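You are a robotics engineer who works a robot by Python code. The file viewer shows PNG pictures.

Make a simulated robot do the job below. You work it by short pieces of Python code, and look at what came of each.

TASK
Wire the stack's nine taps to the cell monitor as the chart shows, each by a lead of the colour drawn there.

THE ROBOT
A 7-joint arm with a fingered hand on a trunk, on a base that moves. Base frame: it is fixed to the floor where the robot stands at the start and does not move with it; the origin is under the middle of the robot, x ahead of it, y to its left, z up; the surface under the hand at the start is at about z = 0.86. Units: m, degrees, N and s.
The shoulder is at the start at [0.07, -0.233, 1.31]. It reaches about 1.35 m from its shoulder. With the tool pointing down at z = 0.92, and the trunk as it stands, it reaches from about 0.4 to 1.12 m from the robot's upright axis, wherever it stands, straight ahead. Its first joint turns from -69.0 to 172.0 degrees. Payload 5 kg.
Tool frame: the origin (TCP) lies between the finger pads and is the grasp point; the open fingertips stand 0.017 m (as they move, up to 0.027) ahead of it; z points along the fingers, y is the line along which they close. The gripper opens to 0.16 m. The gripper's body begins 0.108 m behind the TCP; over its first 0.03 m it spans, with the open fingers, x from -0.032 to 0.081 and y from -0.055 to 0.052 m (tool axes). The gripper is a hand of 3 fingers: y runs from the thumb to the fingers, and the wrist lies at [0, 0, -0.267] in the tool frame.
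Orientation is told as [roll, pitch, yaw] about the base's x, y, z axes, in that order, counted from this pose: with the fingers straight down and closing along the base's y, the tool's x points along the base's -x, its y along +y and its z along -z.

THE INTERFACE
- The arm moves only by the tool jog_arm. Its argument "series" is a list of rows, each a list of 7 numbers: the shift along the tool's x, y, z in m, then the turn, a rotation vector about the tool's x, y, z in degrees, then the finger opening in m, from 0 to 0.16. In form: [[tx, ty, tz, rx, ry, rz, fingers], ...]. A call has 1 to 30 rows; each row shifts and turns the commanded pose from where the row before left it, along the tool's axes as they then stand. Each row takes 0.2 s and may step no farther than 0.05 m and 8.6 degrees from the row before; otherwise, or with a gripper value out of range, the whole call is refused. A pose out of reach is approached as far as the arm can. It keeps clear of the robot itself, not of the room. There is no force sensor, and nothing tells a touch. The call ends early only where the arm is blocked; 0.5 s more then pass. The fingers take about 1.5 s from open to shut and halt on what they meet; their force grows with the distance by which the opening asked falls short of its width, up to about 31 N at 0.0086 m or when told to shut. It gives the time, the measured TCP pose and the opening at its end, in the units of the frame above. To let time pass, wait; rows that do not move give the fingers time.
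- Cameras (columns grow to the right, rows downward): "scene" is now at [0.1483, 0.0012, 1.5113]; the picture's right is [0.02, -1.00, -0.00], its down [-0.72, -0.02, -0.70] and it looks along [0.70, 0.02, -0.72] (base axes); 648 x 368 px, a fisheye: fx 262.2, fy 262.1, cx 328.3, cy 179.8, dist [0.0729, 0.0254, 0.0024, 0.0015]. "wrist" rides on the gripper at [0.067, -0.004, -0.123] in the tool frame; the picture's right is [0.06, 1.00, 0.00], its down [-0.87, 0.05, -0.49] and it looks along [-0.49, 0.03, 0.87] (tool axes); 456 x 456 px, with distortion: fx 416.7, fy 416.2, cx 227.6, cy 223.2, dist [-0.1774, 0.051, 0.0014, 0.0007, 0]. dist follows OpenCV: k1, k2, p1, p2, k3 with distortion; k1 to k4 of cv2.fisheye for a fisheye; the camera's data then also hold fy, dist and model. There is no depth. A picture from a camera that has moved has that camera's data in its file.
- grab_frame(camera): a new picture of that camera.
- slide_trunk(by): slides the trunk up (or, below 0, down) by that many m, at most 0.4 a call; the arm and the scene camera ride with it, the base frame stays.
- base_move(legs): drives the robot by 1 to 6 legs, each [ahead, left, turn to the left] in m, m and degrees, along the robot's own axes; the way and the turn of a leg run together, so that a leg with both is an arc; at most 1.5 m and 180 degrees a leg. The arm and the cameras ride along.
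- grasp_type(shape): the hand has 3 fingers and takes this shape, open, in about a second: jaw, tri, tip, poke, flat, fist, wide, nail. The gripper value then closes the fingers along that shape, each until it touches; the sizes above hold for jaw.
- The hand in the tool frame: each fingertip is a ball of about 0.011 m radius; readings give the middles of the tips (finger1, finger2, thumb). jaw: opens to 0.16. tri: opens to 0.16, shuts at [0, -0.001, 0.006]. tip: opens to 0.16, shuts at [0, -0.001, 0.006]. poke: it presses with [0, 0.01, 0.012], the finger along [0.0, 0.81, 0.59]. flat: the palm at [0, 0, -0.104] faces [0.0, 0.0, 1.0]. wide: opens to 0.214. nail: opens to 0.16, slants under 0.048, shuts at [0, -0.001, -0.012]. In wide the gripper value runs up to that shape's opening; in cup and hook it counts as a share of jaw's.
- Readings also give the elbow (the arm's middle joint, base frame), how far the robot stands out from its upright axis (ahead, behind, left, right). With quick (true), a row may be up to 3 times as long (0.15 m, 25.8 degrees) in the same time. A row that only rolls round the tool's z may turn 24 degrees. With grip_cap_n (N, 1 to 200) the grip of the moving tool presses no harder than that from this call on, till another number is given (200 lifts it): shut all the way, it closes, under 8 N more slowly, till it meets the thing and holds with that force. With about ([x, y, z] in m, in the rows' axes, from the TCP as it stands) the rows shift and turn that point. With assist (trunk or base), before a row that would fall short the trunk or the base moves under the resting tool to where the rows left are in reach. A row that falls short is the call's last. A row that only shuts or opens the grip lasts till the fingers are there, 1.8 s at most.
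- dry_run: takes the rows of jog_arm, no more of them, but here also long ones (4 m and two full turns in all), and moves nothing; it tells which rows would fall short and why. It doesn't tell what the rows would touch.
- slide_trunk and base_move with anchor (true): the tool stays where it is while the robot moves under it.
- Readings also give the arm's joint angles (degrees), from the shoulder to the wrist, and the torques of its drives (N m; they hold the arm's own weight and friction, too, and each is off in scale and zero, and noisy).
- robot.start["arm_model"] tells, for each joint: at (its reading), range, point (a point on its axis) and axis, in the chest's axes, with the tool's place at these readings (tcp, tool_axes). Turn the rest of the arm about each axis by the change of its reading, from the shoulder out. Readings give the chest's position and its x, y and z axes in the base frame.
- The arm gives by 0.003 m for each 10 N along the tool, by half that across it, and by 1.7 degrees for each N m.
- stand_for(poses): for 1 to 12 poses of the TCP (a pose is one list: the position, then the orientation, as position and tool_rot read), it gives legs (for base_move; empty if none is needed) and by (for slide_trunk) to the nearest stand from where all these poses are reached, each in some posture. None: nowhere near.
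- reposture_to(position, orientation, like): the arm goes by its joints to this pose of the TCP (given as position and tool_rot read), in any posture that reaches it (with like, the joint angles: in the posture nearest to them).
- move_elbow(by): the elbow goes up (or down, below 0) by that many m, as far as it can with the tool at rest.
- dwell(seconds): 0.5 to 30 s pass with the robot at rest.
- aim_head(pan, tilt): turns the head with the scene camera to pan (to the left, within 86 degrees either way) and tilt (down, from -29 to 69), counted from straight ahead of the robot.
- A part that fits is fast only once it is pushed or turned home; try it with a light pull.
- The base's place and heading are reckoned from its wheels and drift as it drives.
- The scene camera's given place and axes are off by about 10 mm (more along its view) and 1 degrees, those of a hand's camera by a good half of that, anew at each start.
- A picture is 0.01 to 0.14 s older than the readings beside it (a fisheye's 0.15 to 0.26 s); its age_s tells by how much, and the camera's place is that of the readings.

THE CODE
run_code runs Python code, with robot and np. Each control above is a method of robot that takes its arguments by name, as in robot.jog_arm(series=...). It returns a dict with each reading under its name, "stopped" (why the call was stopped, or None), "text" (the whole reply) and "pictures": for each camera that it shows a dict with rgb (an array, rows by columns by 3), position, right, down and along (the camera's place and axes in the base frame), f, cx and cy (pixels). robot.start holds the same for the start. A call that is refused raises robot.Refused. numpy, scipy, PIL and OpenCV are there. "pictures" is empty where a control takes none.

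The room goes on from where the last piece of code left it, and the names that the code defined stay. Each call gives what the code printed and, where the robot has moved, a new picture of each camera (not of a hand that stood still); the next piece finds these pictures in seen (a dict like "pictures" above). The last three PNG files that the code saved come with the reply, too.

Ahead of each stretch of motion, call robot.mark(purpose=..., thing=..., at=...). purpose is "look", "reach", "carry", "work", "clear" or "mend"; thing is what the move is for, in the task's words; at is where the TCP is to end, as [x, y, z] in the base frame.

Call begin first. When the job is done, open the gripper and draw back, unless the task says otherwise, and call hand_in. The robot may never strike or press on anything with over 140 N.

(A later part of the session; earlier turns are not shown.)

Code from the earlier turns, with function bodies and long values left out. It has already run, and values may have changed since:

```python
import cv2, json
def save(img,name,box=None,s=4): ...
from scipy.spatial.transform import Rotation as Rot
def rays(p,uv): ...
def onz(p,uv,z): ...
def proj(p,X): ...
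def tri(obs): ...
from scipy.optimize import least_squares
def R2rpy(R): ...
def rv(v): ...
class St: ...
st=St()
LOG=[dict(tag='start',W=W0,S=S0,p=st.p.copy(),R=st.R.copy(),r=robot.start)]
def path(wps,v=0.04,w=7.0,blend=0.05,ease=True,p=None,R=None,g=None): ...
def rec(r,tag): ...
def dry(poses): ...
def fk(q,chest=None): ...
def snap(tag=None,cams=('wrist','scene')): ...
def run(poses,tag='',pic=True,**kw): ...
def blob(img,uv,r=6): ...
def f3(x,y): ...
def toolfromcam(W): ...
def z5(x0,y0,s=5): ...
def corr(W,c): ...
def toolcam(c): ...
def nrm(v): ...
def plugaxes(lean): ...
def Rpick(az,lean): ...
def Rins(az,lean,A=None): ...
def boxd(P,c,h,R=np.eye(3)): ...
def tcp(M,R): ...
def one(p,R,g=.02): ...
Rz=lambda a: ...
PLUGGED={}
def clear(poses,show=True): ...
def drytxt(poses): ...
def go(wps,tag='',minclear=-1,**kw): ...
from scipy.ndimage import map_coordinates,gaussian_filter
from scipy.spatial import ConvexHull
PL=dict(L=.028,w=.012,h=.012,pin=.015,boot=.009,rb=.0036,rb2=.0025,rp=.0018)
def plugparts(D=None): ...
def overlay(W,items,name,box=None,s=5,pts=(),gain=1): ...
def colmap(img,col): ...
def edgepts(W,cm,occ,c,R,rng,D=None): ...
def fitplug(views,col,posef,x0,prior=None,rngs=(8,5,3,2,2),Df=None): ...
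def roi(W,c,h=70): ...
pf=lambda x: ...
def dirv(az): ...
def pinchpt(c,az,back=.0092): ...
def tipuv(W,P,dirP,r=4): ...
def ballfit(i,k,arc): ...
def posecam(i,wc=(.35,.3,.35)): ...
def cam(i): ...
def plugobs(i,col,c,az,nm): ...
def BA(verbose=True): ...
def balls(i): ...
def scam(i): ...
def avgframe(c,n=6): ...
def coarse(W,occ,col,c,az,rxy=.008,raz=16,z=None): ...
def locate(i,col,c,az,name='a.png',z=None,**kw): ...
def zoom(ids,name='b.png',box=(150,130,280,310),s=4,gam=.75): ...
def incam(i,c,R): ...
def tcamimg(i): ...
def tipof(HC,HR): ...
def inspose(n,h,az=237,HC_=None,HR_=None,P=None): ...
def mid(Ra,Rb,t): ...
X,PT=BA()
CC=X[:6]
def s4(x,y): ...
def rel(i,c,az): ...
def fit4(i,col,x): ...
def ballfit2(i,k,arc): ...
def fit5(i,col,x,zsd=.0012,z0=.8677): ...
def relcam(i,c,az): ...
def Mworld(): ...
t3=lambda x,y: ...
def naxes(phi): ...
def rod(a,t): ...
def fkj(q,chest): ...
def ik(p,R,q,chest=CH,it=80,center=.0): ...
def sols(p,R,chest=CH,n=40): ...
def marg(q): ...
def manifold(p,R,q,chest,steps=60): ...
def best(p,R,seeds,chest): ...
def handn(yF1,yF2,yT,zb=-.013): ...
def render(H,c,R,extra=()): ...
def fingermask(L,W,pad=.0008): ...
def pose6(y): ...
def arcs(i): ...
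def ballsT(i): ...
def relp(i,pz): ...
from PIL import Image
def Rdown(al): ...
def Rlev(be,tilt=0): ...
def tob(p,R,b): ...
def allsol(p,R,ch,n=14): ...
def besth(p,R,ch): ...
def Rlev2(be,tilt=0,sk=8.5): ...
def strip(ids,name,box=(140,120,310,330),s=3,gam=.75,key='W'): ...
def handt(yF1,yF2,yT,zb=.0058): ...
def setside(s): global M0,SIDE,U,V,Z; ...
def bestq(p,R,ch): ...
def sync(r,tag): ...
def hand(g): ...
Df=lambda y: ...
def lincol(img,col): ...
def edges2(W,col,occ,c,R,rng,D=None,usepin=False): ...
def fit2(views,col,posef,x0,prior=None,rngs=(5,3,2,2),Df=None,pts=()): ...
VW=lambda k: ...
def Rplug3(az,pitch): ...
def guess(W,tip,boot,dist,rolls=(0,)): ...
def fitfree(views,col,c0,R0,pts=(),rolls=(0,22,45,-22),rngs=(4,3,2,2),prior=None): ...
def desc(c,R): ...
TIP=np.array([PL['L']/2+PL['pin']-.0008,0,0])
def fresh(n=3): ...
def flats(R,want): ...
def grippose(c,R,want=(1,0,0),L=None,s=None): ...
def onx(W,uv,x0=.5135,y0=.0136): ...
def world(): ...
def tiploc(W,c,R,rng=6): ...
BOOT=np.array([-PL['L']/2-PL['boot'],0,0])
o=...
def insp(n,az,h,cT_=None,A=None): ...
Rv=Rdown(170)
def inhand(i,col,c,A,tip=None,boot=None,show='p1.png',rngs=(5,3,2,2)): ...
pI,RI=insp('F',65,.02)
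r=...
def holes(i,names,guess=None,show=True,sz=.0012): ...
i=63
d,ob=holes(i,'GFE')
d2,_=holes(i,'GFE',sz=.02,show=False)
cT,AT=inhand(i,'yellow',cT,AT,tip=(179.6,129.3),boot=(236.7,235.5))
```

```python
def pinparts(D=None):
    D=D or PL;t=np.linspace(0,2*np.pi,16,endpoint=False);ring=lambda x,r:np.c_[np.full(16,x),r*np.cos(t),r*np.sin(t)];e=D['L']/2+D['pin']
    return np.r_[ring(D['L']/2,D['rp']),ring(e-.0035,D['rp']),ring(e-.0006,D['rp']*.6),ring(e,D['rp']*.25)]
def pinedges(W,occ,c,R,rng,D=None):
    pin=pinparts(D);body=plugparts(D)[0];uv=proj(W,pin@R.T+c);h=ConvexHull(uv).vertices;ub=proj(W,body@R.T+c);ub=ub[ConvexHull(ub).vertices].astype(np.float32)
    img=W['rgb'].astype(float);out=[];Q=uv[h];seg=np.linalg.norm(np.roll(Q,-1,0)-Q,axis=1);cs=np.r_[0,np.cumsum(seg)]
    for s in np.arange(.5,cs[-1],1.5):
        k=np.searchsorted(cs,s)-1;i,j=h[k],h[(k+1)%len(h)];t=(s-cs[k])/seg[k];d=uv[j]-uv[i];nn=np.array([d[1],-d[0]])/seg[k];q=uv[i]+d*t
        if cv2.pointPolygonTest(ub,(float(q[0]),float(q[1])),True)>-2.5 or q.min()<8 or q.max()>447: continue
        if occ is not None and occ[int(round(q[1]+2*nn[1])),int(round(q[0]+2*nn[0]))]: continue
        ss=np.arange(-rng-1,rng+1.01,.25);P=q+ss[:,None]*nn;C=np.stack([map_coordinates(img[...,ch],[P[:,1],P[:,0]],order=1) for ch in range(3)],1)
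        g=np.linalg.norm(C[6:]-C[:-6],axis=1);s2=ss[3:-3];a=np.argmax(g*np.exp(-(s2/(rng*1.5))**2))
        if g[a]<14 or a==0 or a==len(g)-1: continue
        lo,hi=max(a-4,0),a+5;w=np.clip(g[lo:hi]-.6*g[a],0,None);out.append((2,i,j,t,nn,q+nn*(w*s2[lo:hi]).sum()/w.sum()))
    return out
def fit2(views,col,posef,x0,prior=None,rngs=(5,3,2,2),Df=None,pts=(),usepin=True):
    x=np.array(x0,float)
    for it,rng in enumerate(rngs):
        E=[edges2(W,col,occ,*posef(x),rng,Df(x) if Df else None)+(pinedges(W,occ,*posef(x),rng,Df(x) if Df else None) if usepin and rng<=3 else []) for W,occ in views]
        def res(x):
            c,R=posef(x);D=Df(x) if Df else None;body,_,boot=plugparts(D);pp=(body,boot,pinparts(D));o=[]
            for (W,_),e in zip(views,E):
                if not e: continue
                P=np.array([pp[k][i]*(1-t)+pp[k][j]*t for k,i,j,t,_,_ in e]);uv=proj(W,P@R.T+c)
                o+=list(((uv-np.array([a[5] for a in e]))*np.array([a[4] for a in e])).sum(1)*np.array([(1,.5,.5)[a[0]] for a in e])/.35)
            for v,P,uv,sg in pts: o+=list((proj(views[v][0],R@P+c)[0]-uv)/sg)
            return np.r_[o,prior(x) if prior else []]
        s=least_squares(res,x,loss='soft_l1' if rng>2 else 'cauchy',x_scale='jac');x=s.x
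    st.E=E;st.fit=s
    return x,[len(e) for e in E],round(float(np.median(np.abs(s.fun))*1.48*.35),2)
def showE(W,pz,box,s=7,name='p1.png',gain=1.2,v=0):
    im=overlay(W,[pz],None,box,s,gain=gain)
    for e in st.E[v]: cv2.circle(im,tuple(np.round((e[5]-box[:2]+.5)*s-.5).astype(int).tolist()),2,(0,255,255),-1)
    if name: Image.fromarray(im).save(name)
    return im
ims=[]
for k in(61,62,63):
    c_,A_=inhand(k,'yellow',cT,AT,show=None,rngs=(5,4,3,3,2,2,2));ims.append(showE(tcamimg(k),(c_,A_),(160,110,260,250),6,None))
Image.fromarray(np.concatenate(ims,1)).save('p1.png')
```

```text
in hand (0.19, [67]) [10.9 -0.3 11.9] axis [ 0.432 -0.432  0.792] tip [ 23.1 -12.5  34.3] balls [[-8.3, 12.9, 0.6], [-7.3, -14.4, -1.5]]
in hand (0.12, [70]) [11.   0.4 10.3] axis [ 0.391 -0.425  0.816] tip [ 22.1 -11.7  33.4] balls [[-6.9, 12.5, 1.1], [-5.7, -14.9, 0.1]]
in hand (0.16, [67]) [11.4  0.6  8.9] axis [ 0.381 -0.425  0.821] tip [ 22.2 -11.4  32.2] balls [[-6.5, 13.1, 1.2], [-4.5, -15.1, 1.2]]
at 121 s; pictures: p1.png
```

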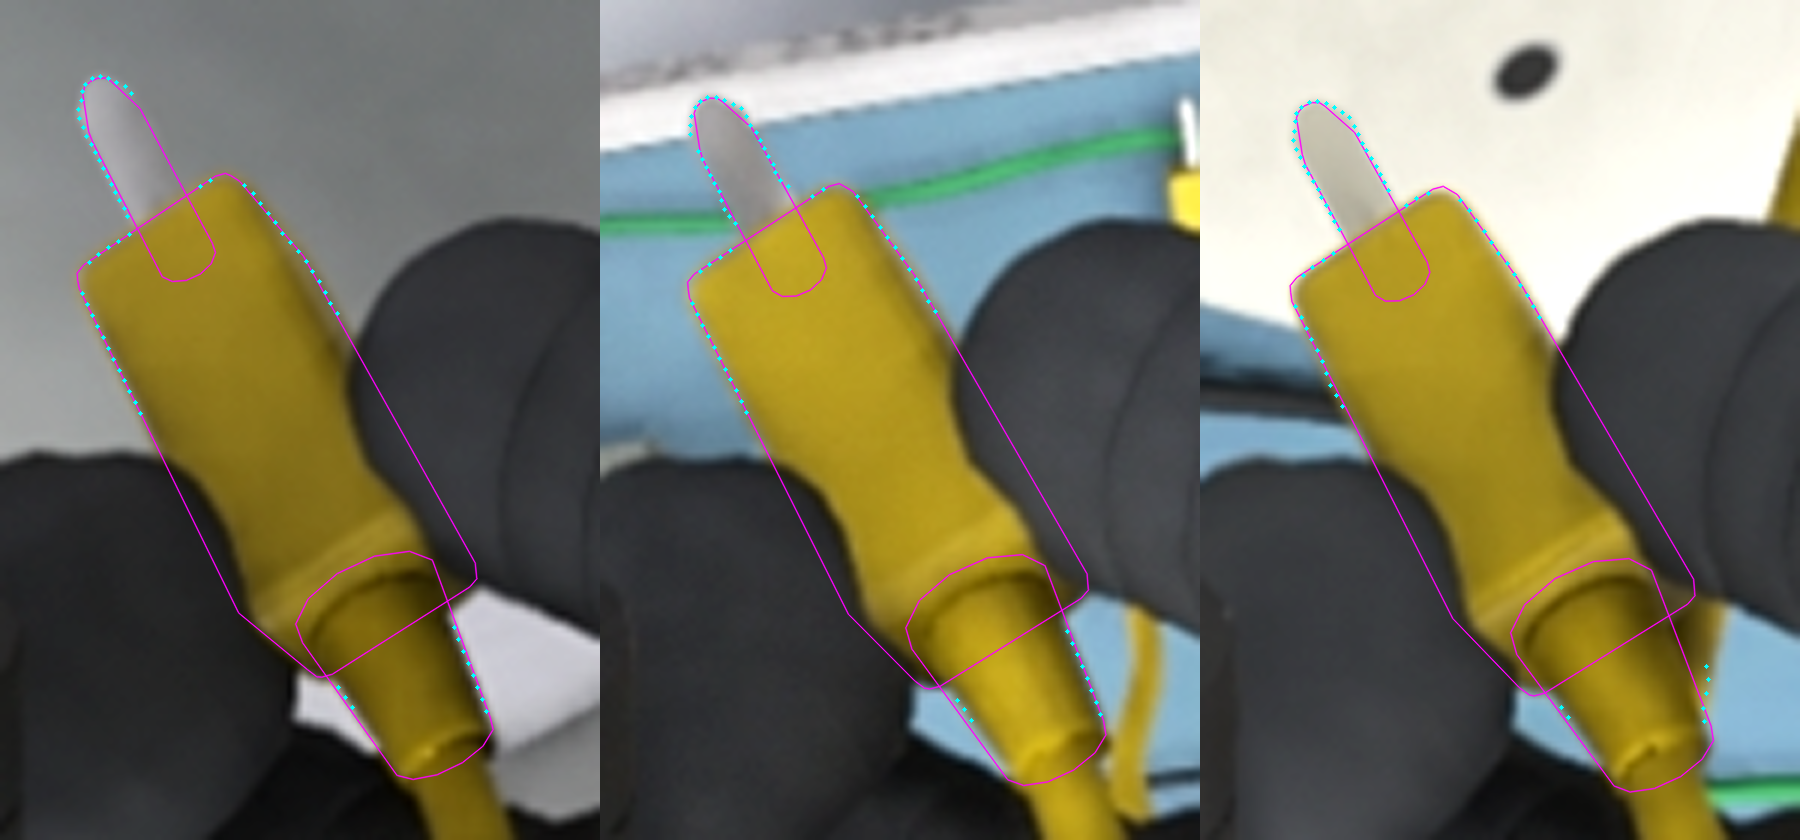

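```python
LT=PL['L']/2+PL['pin']
def state(i,n,d,c,A):
    _,p,R=posecam(i);a=R@A[:,0];tip=p+R@(c+A[:,0]*LT);e=tip-(PT[n]+d)
    print('tip-hole mm',np.round(e*1e3,1),'tilt deg',np.round(np.degrees(a[:2]),1));return e,a,tip,p,R
def aim(i,n,d,c,A,h,upright=True,off=(0,0)):
    e,a,tip,p,R=state(i,n,d,c,A);ax=np.cross(a,[0,0,-1.]);dR=Rot.from_rotvec(ax if upright else np.zeros(3)).as_matrix()
    p2=(PT[n]+d+[off[0],off[1],h])+dR@(p-tip);return LOG[i]['pc']+(p2-p),dR@LOG[i]['Rc']
cT,AT=c_,A_;cT=cT+nrm(cT-toolcam(CC)['position'])*.0009
robot.mark(purpose="work",thing="the yellow plug into socket F",at=list(insp('F',65,-.016)[0]))
p,R=aim(63,'F',d,cT,AT,.004)
r=go([(p+[0,0,.004],R,None),(p,R,None)],'F4',v=.008,w=3,blend=0)
i=fresh();d,ob=holes(i,'GFE',d);c_,A_=inhand(i,'yellow',cT,AT,show=None);state(i,'F',d,c_,A_)
save(LOG[i]['W']['rgb'],'p1.png',(140,85,240,185),8)
```

```text
tip-hole mm [-2.4  4.3 20.1] tilt deg [ 0.4 -0. ]
rows 4 clear: {'mon': (np.float64(21.3), 3, 3)}
t 121.9 pos [0.6554, -0.2686, 0.9518] rot [27.3, -22.6, 28.0] open 0.002 stop None q [90.8, 58.8, -120.0, 90.1, -36.5, 26.0, 3.3]
  idx 64 err mm [ 0.4257 -0.7912  1.4711] deg [-0.2658 -0.0885  0.0493]
   G [91.5 87.5] area 152 contrast 139
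   F [176.  116.5] area 100 contrast 136
   E [241.6 146.9] area 191 contrast 139
  offset mm [ 0.64 -4.57  0.87] res [[-0.2, 0.2], [1.3, 0.1], [-0.2, -7.7]]
in hand (0.16, [69]) [11.2  0.5  9.1] axis [ 0.391 -0.421  0.818] tip [ 22.3 -11.4  32.3] balls [[-6.6, 13.3, 0.8], [-4.8, -14.9, 1.1]]
tip-hole mm [ 1.9 -0.3  4.3] tilt deg [-0.4 -0.1]
at 122 s; pictures: scene, wrist, p1.png
```

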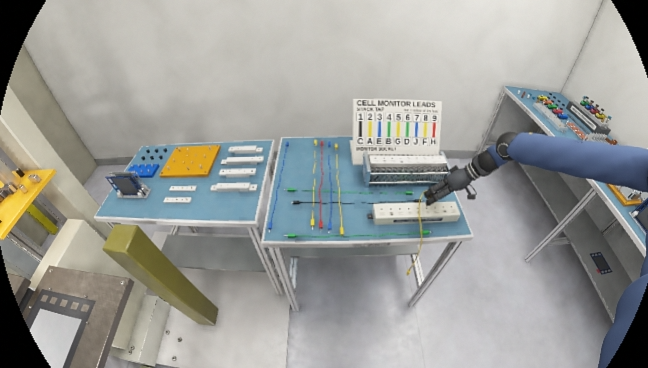

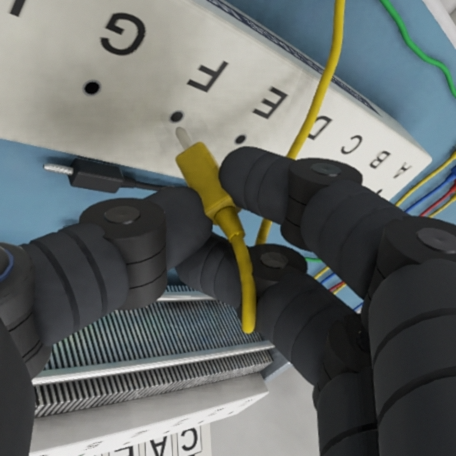

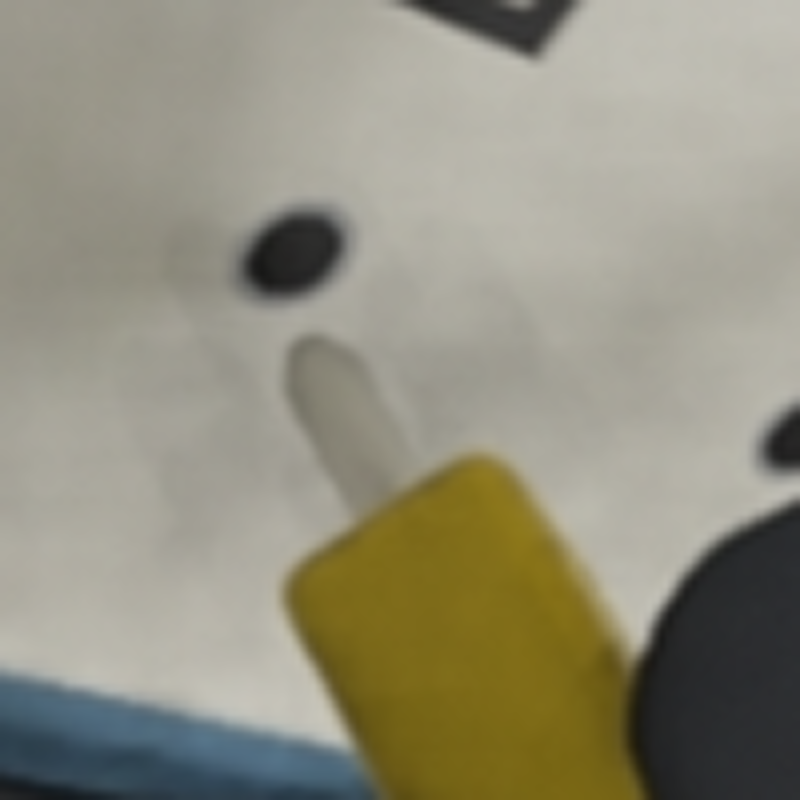

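```python
i=64;d,ob=holes(i,'GF',d);c_=c_+nrm(c_-toolcam(CC)['position'])*.0009;cT,AT=c_,A_
p,R=aim(i,'F',d,cT,AT,-.002,upright=False);print((p-st.p)*1e3)
r=run([(np.r_[p[:2],st.p[2]-.001],R,0),(np.r_[p[:2],st.p[2]-.003],R,0),(p,R,0)],'F0')
i=fresh();d2,ob=holes(i,'G',d);c_,A_=inhand(i,'yellow',cT,AT,show=None);state(i,'F',d2,c_,A_);print(r['fingertips'],r['joint torques'],LOG[64]['r']['joint torques'])
strip([i-1,i],'p1.png',box=(140,85,240,185),s=8,gam=1)
```

```text
G [91.5 87.5] area 152 contrast 139
   F [176.  116.5] area 100 contrast 136
  offset mm [ 1.51 -3.67 -0.87] res [[-0.1, 0.2], [0.2, -0.3]]
tip-hole mm [ 1.4 -0.6  5.5] tilt deg [-0.4 -0.1]
[-1.445   0.587  -7.4513]
t 123.0 pos [0.6543, -0.2678, 0.9444] rot [27.4, -22.5, 28.0] open 0.0021 stop None q [90.1, 58.6, -119.9, 89.7, -36.1, 25.9, 3.2]
  idx 65 err mm [ 0.7706 -0.5781  1.5224] deg [-0.2312  0.0431  0.0879]
   G [ 93.6 103.5] area 144 contrast 142
  offset mm [ 1.5  -4.03 -0.03] res [[0.0, 0.0]]
in hand (0.16, [71]) [11.8  0.6  7.9] axis [ 0.434 -0.426  0.794] tip [ 24.1 -11.5  30.5] balls [[-5.7, 13.2, 1.3], [-5.2, -14.0, 2.8]]
tip-hole mm [-1.2 -2.2 -1.9] tilt deg [-2.4 -2.2]
[[0.0153, 0.0145, 0.0063], [-0.0151, 0.0012, 0.0014], [0.0002, -0.0079, 0.0032]] [42.22, 1.97, 12.13, -1.03, 2.74, 0.34, 0.18] [43.26, 3.08, 12.87, 0.71, 2.48, 0.1, 0.27]
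at 123 s; pictures: scene, wrist, p1.png
```

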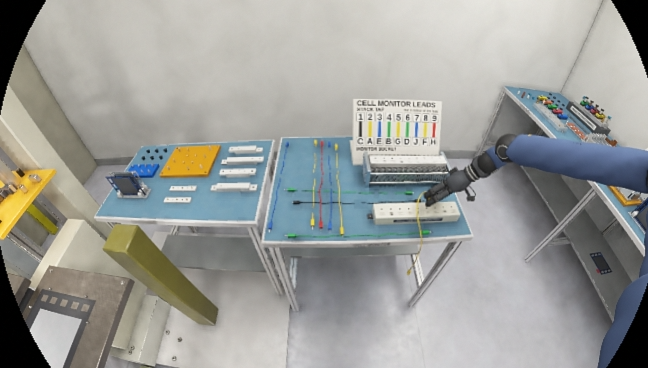

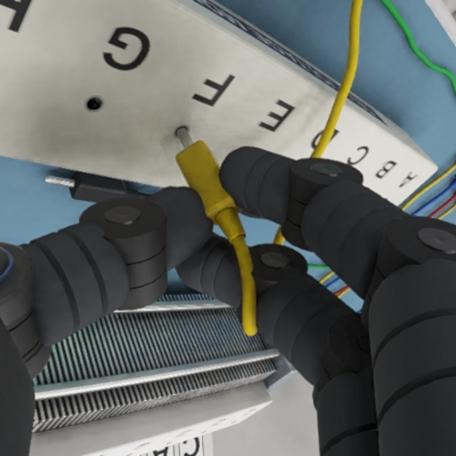

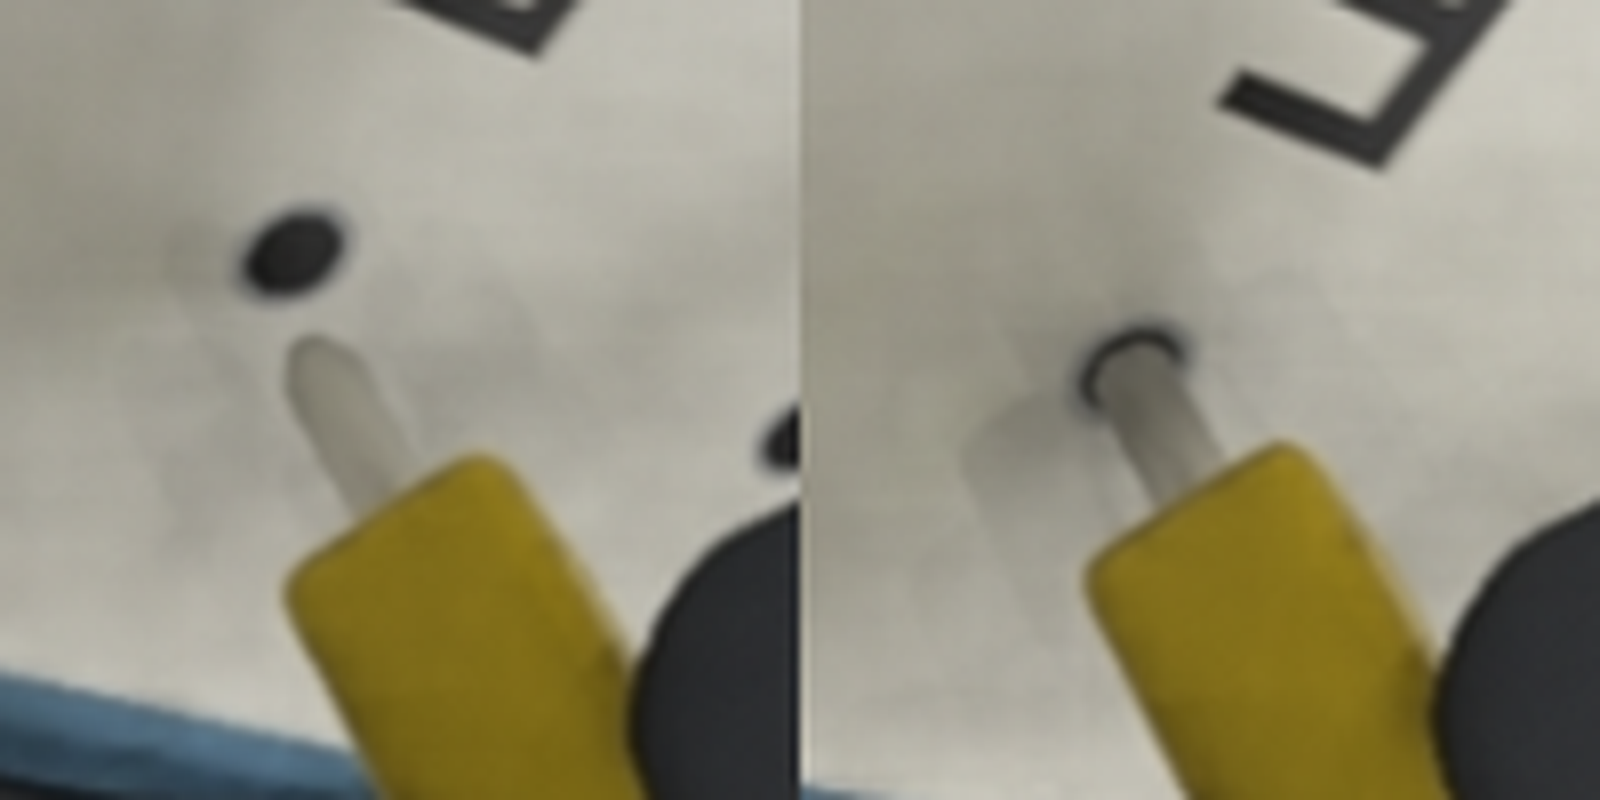

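```python
p=st.p+[-.0004,-.001,0]
r=run([(p-[0,0,z],st.R,0) for z in(.003,.007,.011,.014)],'F14')
i=fresh();d2,ob=holes(i,'G',d);print(r['fingertips'],r['joint torques'])
strip([i-1,i],'p1.png',box=(130,85,280,260),s=5,gam=1)
```

```text
t 124.3 pos [0.6549, -0.27, 0.9351] rot [27.6, -22.6, 27.9] open 0.0023 stop None q [89.1, 58.1, -119.8, 88.5, -35.7, 26.5, 2.7]
  idx 66 err mm [ 1.7706 -1.7781  6.2224] deg [-0.0211  0.0412  0.0647]
   G [105.9 122. ] area 159 contrast 91
  offset mm [ 1.13 -4.09 -0.04] res [[0.0, 0.0]]
[[0.0148, 0.0158, 0.0068], [-0.0151, 0.0012, 0.0014], [0.0004, -0.0072, 0.0018]] [36.53, 2.73, 6.87, -1.19, 1.8, -1.52, 0.19]
at 124 s; pictures: scene, wrist, p1.png
```

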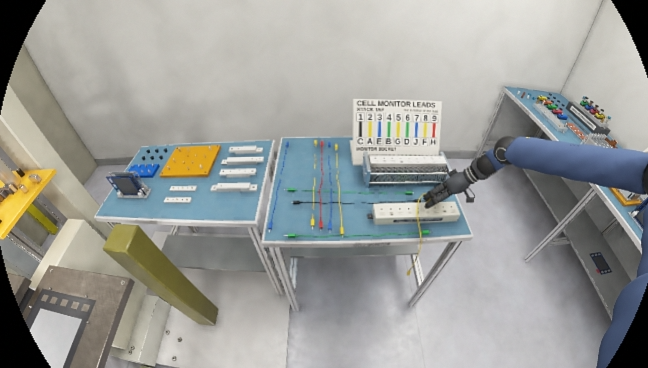

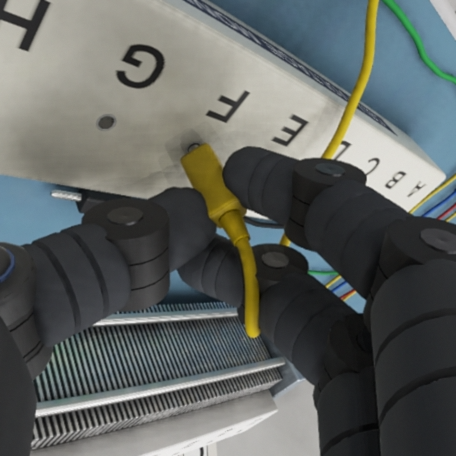

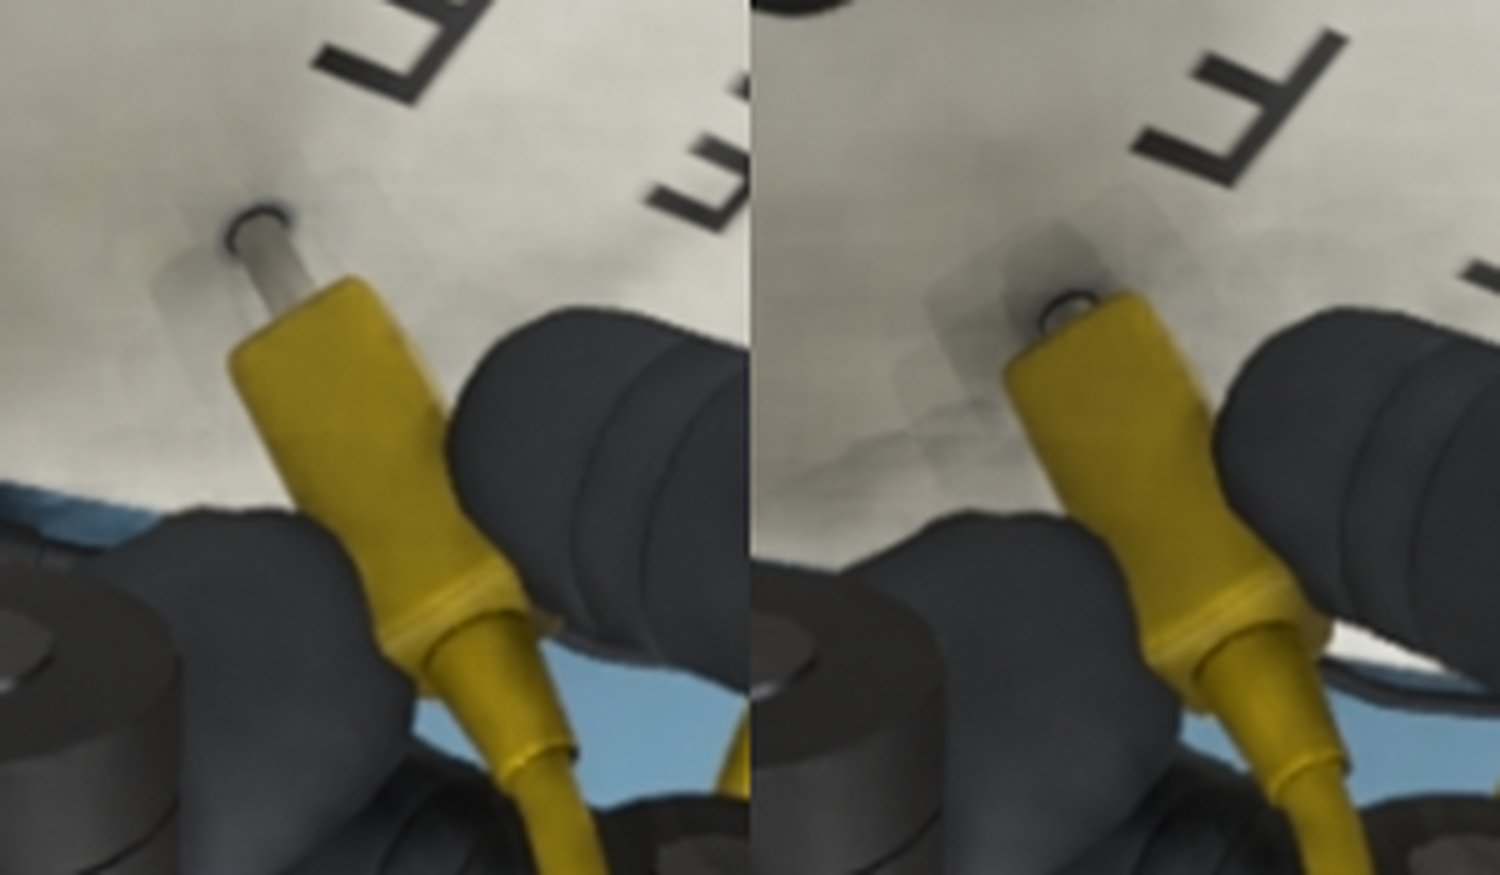

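```python
def gap(i,n,col,d,c,A):
    T=tcamimg(i);occ=fingermask(LOG[i],None,.001);_,p,R=posecam(i);h=R.T@(PT[n]+d-p)
    pfn=lambda x:(c+x[:3]*1e-3,A@rv(x[3:6]))
    def prior(x):
        cc,AA=pfn(x);q=(h-cc)@AA*1e3;return np.r_[q[1:]/.4,x[:3]/10,x[3:]/10]
    x,nn,e=fit2([(T,occ)],col,pfn,np.zeros(6),prior=prior,rngs=(6,4,3,2,2),usepin=False);cc,AA=pfn(x)
    g=((h-cc)@AA)[0]-PL['L']/2;B=np.array(LOG[i]['r']['fingertips'])
    print('gap mm %.1f'%(g*1e3),'tilt',np.round(np.degrees((R@AA[:,0])[:2]),1),e,nn,'c',np.round(cc*1e3,1),'balls',np.round((B-cc)@AA*1e3,1)[[0,2]].tolist());return g,cc,AA
g,c_,A_=gap(66,'F','yellow',d2,c_,A_)
r=run([(st.p-[0,0,z],st.R,0) for z in(.002,.005,.007)],'F21')
i=fresh();d2,ob=holes(i,'G',d);print(r['fingertips'],r['joint torques']);g,c_,A_=gap(i,'F','yellow',d2,c_,A_)
strip([i-1,i],'p1.png',box=(130,85,280,260),s=5,gam=1)
```

```text
gap mm 6.2 tilt [-2.5 -1. ] 0.11 [39] c [10.9  2.3  7.8] balls [[-4.7, 13.2, 1.3], [-5.3, -14.3, 1.0]]
t 125.2 pos [0.6553, -0.2697, 0.93] rot [27.6, -22.6, 27.9] open 0.0029 stop None q [88.6, 58.0, -119.7, 88.2, -35.3, 26.5, 2.5]
  idx 67 err mm [ 2.1706 -1.4781  8.1224] deg [-0.0211  0.0412  0.0647]
   G [109.4 131.8] area 119 contrast 114
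  offset mm [ 1.74 -4.7  -0.04] res [[0.0, 0.0]]
[[0.0148, 0.0158, 0.0068], [-0.0151, 0.0012, 0.0014], [0.0004, -0.0072, 0.0018]] [32.8, 1.9, 6.92, -0.94, 1.46, -1.72, 0.01]
gap mm 0.6 tilt [-3.3 -3.2] 0.14 [40] c [10.1  2.7  9.1] balls [[-5.3, 13.1, -0.2], [-5.8, -14.5, -0.9]]
at 125 s; pictures: scene, wrist, p1.png
```

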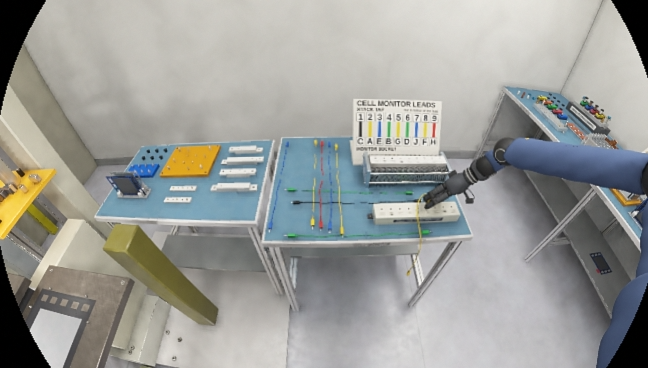

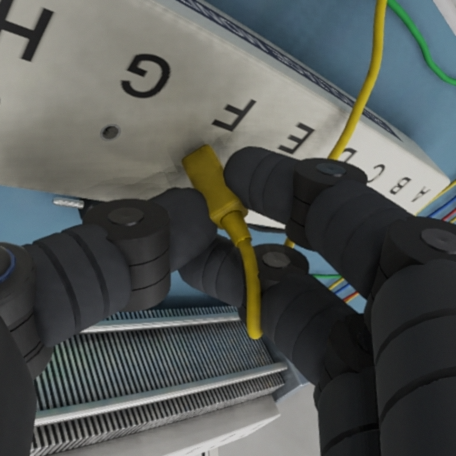

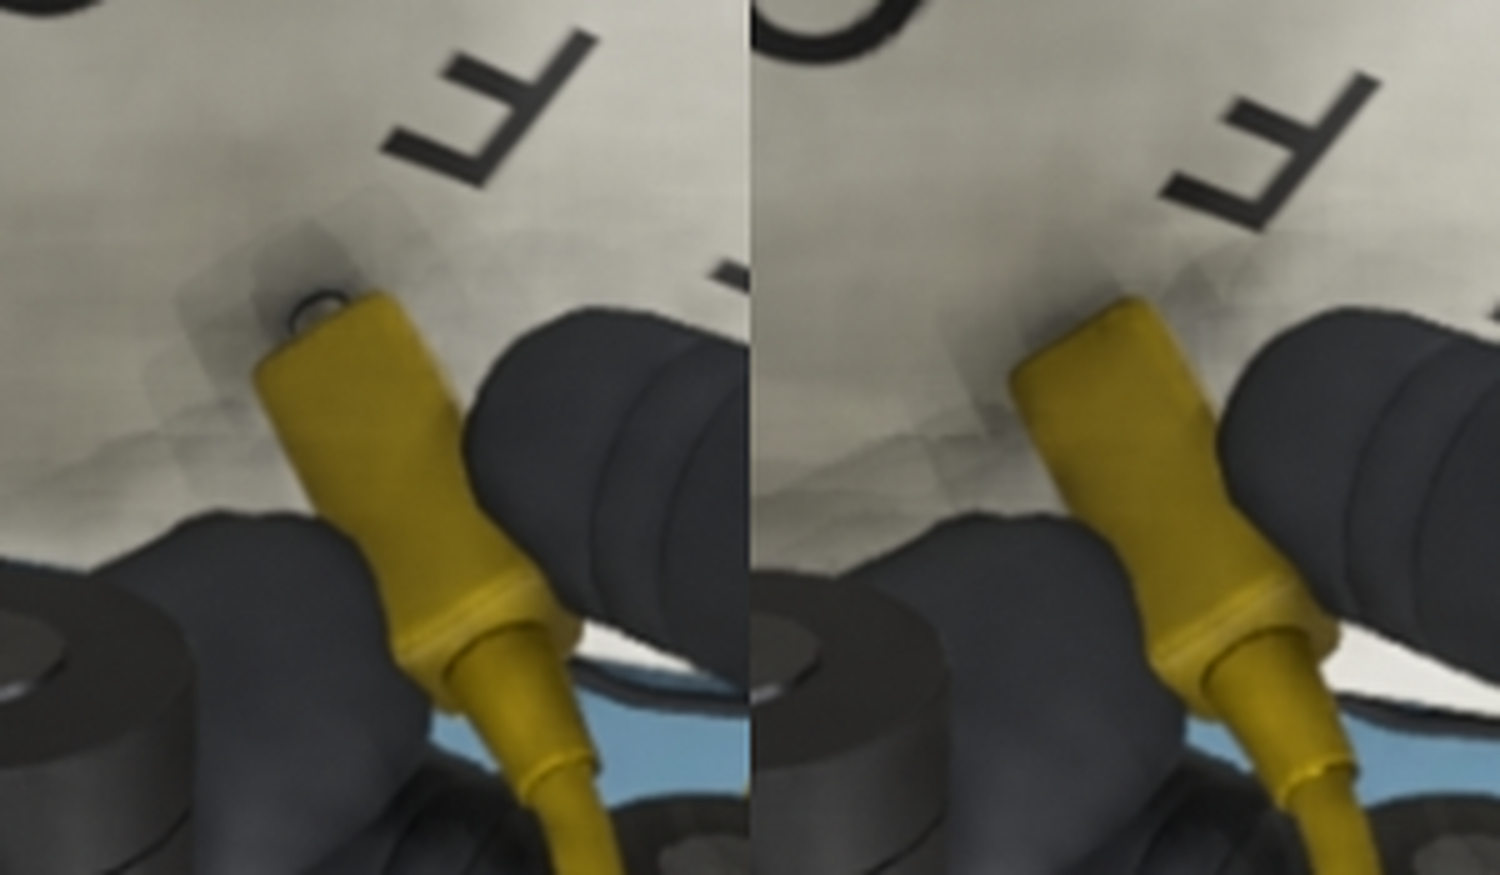

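```python
p=st.p.copy()
r=run([(p-[0,0,z],st.R,0) for z in(.002,.003)],'Fhome')
i=fresh();d2,ob=holes(i,'G',d);print(r['joint torques']);g,c_,A_=gap(i,'F','yellow',d2,c_,A_);zh=posecam(i)[1][2]
print('actual z',zh,'cmd',st.p[2])
pz=zh+.0022
r=run([(np.r_[p[:2],z],st.R,0) for z in(st.p[2]+.005,pz-.002,pz)],'Fpull')
i=fresh();d2,ob=holes(i,'G',d);print(r['joint torques']);g,c_,A_=gap(i,'F','yellow',d2,c_,A_);print(posecam(i)[1][2])
strip([i-2,i-1,i],'p1.png',box=(150,110,270,260),s=5,gam=1)
```

```text
t 125.9 pos [0.6559, -0.2701, 0.9283] rot [27.7, -22.6, 27.9] open 0.003 stop None q [88.4, 57.8, -119.7, 87.8, -35.2, 26.7, 2.4]
  idx 68 err mm [ 2.7706 -1.8781  9.4224] deg [0.0605 0.0844 0.1031]
   G [112.5 133.9] area 127 contrast 108
  offset mm [ 1.67 -4.42 -0.03] res [[0.0, 0.0]]
[30.32, 2.05, 2.17, -3.3, 0.69, -2.09, 0.02]
gap mm 0.2 tilt [-2.6 -2.2] 0.1 [40] c [10.   3.7  8.1] balls [[-4.3, 14.0, 1.3], [-5.8, -15.0, -0.5]]
actual z 0.9276854340647662 cmd 0.9188776090230241
t 126.8 pos [0.6551, -0.2692, 0.93] rot [27.6, -22.5, 28.0] open 0.0032 stop None q [88.6, 58.2, -119.5, 88.5, -35.7, 26.1, 2.5]
  idx 69 err mm [ 1.9706 -0.9781  0.1146] deg [-0.068   0.1296  0.1647]
   G [111.4 132.1] area 117 contrast 107
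  offset mm [ 1.39 -2.79 -0.02] res [[0.0, 0.0]]
[46.57, 4.87, 11.7, -0.05, 3.23, 0.36, 0.07]
gap mm 1.2 tilt [-2.8 -1.9] 0.15 [38] c [10.   3.   9.1] balls [[-5.0, 12.8, -0.4], [-5.6, -14.5, -1.1]]
0.9299075692068081
at 127 s; pictures: scene, wrist, p1.png
```

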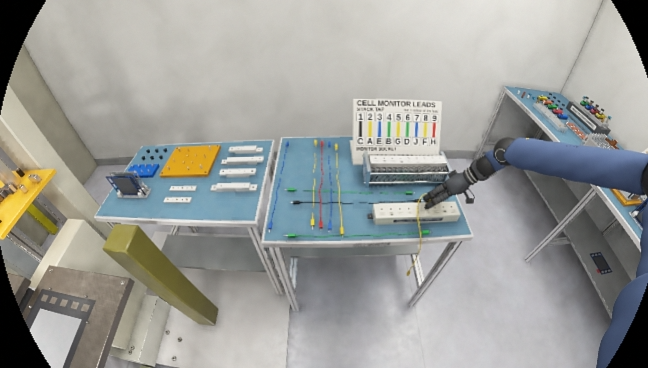

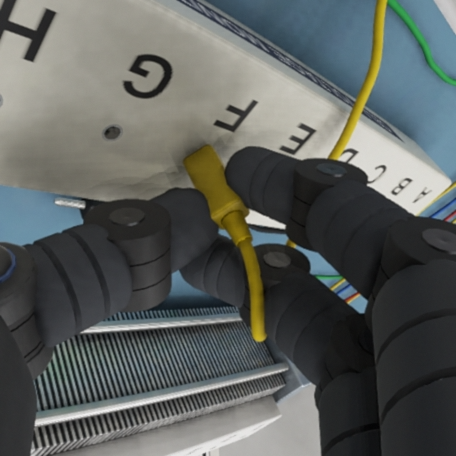

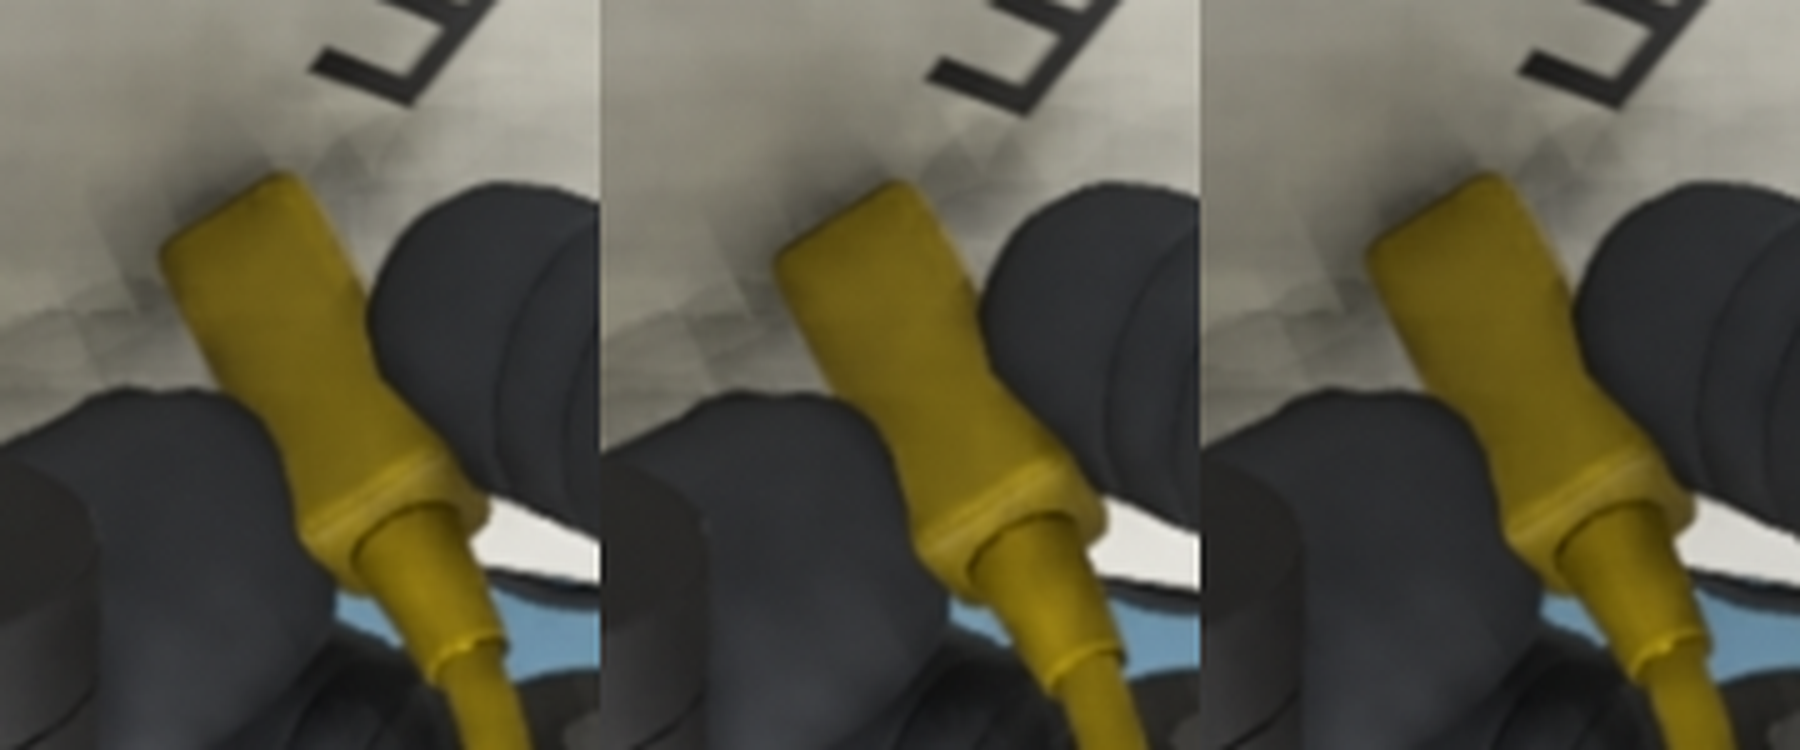

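```python
DOFF=np.array([.0016,-.0039,0.]);PLUGGED['F']=65
for n in PT:
    if len(n)==1: PT[n]=PT[n]+DOFF
robot.mark(purpose="clear",thing="the yellow plug in socket F",at=list(st.p-st.R[:,2]*.06))
p=st.p-[0,0,.001];R=st.R
ps=[(p,R,.024)]+path([(p-R[:,2]*.02+R[:,0]*.008,R,.03),(p-R[:,2]*.06+R[:,0]*.025,R,.04)],v=.02,p=p,g=.024,blend=.01)
clear(ps);r=run(ps,'Frel');i=len(LOG)-1
LOG[i]['S']['rgb']=np.clip(avgframe('scene',5),0,255).astype(np.uint8)
save(LOG[i]['S']['rgb'],'p2.png',(370,170,480,290),8)
```

```text
rows 6 clear: {'mon': (np.float64(-3.6), 0, 3), 'pF': (np.float64(3.6), 0, 1)}
t 129.1 pos [0.6284, -0.3137, 0.9677] rot [27.4, -22.7, 28.0] open 0.0394 stop None q [92.4, 63.4, -120.2, 91.5, -39.3, 27.4, -0.1]
  idx 70 err mm [ 0.7986 -0.5641 -0.6323] deg [-0.1374 -0.1336  0.0876]
at 129 s; pictures: scene, wrist, p2.png
```

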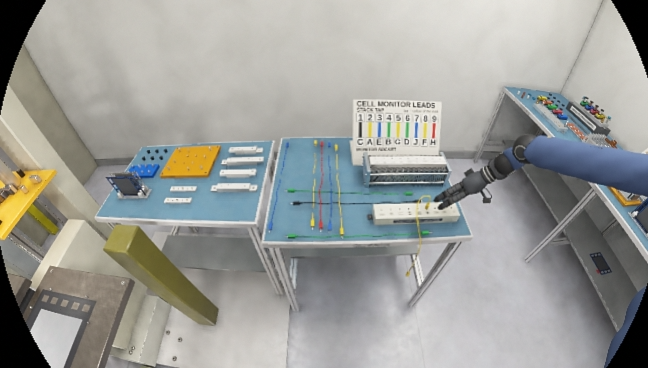

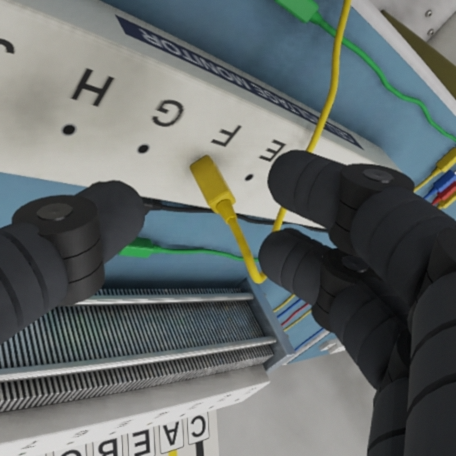

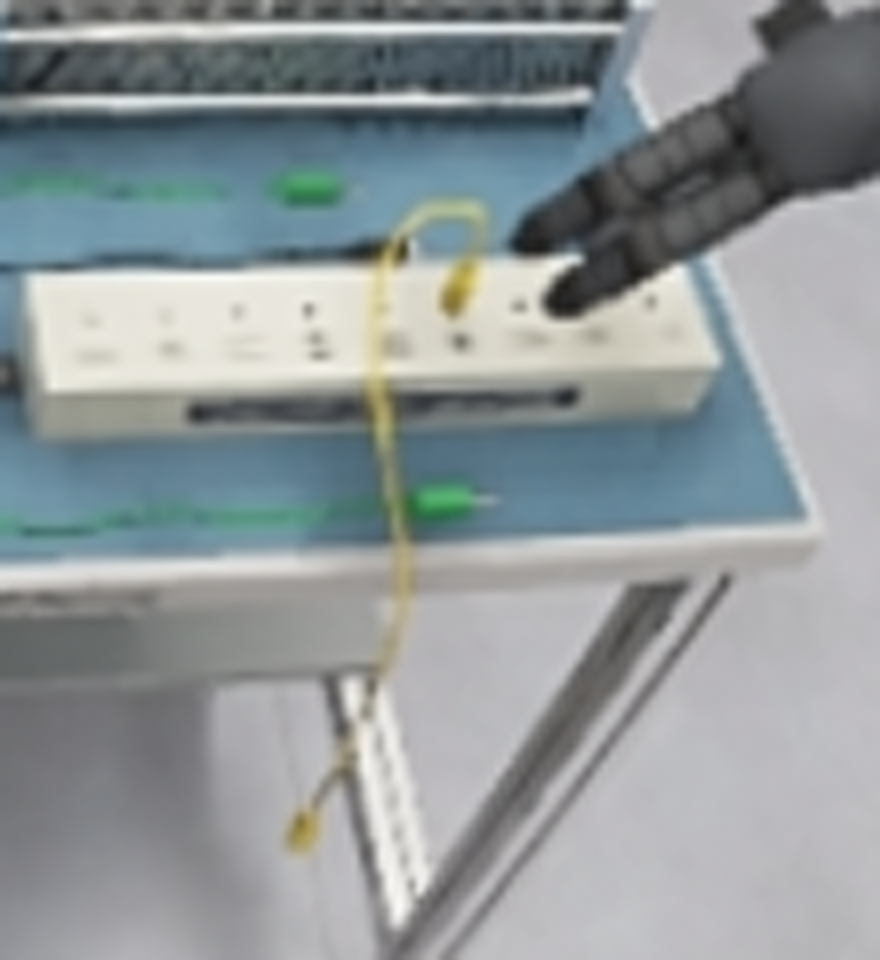

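```python
S=scam(70)
for x0 in(.50,.49,.48,.47): print(x0,onx(S,np.array([[407.9-.5,273.7-.5]]),x0))
print('edge cross',onz(S,np.array([[370+404/8-.5,170+560/8-.5]]),.864))
cG=onx(S,np.array([[407.4,273.2]]),.487)[0]
Rg=np.array([[0,0,-1.],[0,1,0],[1,0,0]]).T
p,Rh,Rp=grippose(cG,Rg,L=125);print(p,R2rpy(Rh))
robot.mark(purpose="reach",thing="the yellow lead's other plug, hanging at the edge",at=list(p))
pre=p+[-.055,0,.03]
r=go([((.50,-.32,.96),mid(st.R,Rh,.3),.04),((.41,-.27,.85),mid(st.R,Rh,.7),.04),(pre,Rh,.04)],'G3pre',v=.035,w=7,blend=.04)
i=fresh();save(LOG[i]['W']['rgb'],'p1.png',None,2)
```

```text
0.5 [[ 0.513  -0.2435  0.6124]]
0.49 [[ 0.5027 -0.2365  0.6348]]
0.48 [[ 0.4923 -0.2295  0.6573]]
0.47 [[ 0.482  -0.2225  0.6797]]
edge cross [[ 0.5327 -0.2342  0.864 ]]
[ 0.5022 -0.2385  0.6557] [ 19.6895 -29.6197 -31.9167]
rows 14 clear: {'mon': (np.float64(31.5), 0, 3)}
t 132.5 pos [0.447, -0.2406, 0.6864] rot [19.4, -29.6, -31.7] open 0.0394 stop None q [56.3, 58.4, -123.4, 109.9, 12.4, -46.8, 34.5]
  idx 71 err mm [-0.174  -2.142   0.7475] deg [-0.2035  0.1494  0.0736]
at 132 s; pictures: scene, wrist, p1.png
```

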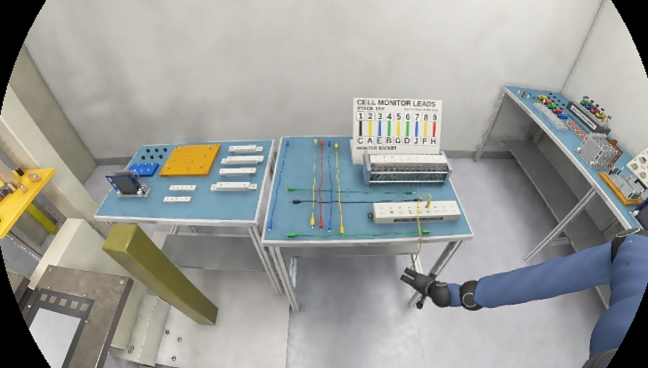

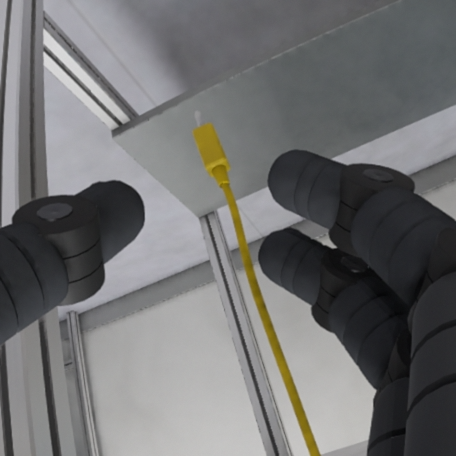

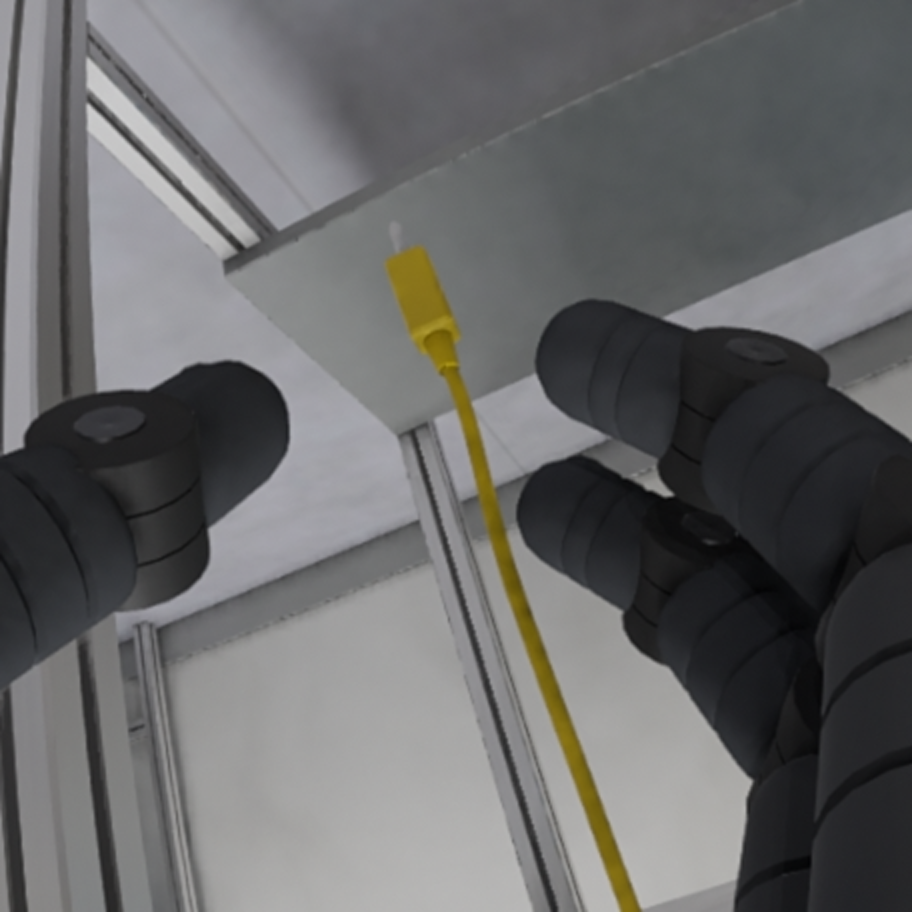

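```python
def hang(i,col,cg,show='p1.png',uv=None,axis=(0,0,-1.),rolls=(0,22,45,-22),dist=None):
    W,occ=VW(i);u0=proj(W,cg)[0]
    m=((colmap(W['rgb'],col)>.55)&~occ).astype(np.uint8);dt=cv2.distanceTransform(m,cv2.DIST_L2,5)
    yy,xx=np.mgrid[:456,:456];uu=u0 if uv is None else np.array(uv,float);j=np.unravel_index(np.argmax(dt-.03*np.hypot(xx-uu[0],yy-uu[1])*(1 if uv is None else 5)),dt.shape);rr=dt[j]
    lab=cv2.connectedComponents((dt>rr*.72).astype(np.uint8))[1];mm=lab==lab[j];u=np.array([xx[mm].mean(),yy[mm].mean()])
    a=nrm(np.array(axis,float));t=nrm(np.array([1.,0,0])-a*a[0]);Rg=np.array([a,np.cross(t,a),t]).T;out=[]
    for k in((1.0,1.25) if dist is None else (0,)):
        c0=W['position']+rays(W,u[None])[0]*(dist or 417*.0056*k/(rr-.3))
        out+=fitfree([(W,occ)],col,c0,Rg,rolls=rolls,rngs=(6,4,3,3,2,2))
    nmax=max(sum(a_[2]) for a_ in out);out=sorted([a_ for a_ in out if sum(a_[2])>.85*nmax],key=lambda a_:a_[1])
    for a_ in out[:3]: print('  ',a_[1:3],desc(a_[3],flats(a_[4],np.array([1.,0,0]))))
    c,R=out[0][3],flats(out[0][4],np.array([1.,0,0]))
    if show: overlay(W,[(c,R)],show,roi(W,c,55),6,gain=1.2)
    return c,R
cH,RH=hang(71,'yellow',cG)
print(tri([(cam(71),proj(cam(71),cH)[0]),(scam(70),(407.4,273.2))]))
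```

```text
(0.13, [72]) c [ 0.5027 -0.2387  0.6154] droop 87.7 az 274.1 left [ 0.06  1.   -0.04]
   (0.13, [72]) c [ 0.4995 -0.2382  0.6181] droop 87.1 az 295.2 left [ 0.09  1.   -0.04]
   (0.13, [72]) c [ 0.5027 -0.2387  0.6154] droop 87.7 az 274.4 left [ 0.06  1.   -0.04]
(array([ 0.5149, -0.2428,  0.6069]), [array([-3. ,  2.9]), array([-0.5,  0.1])])
at 132 s; pictures: p1.png
```

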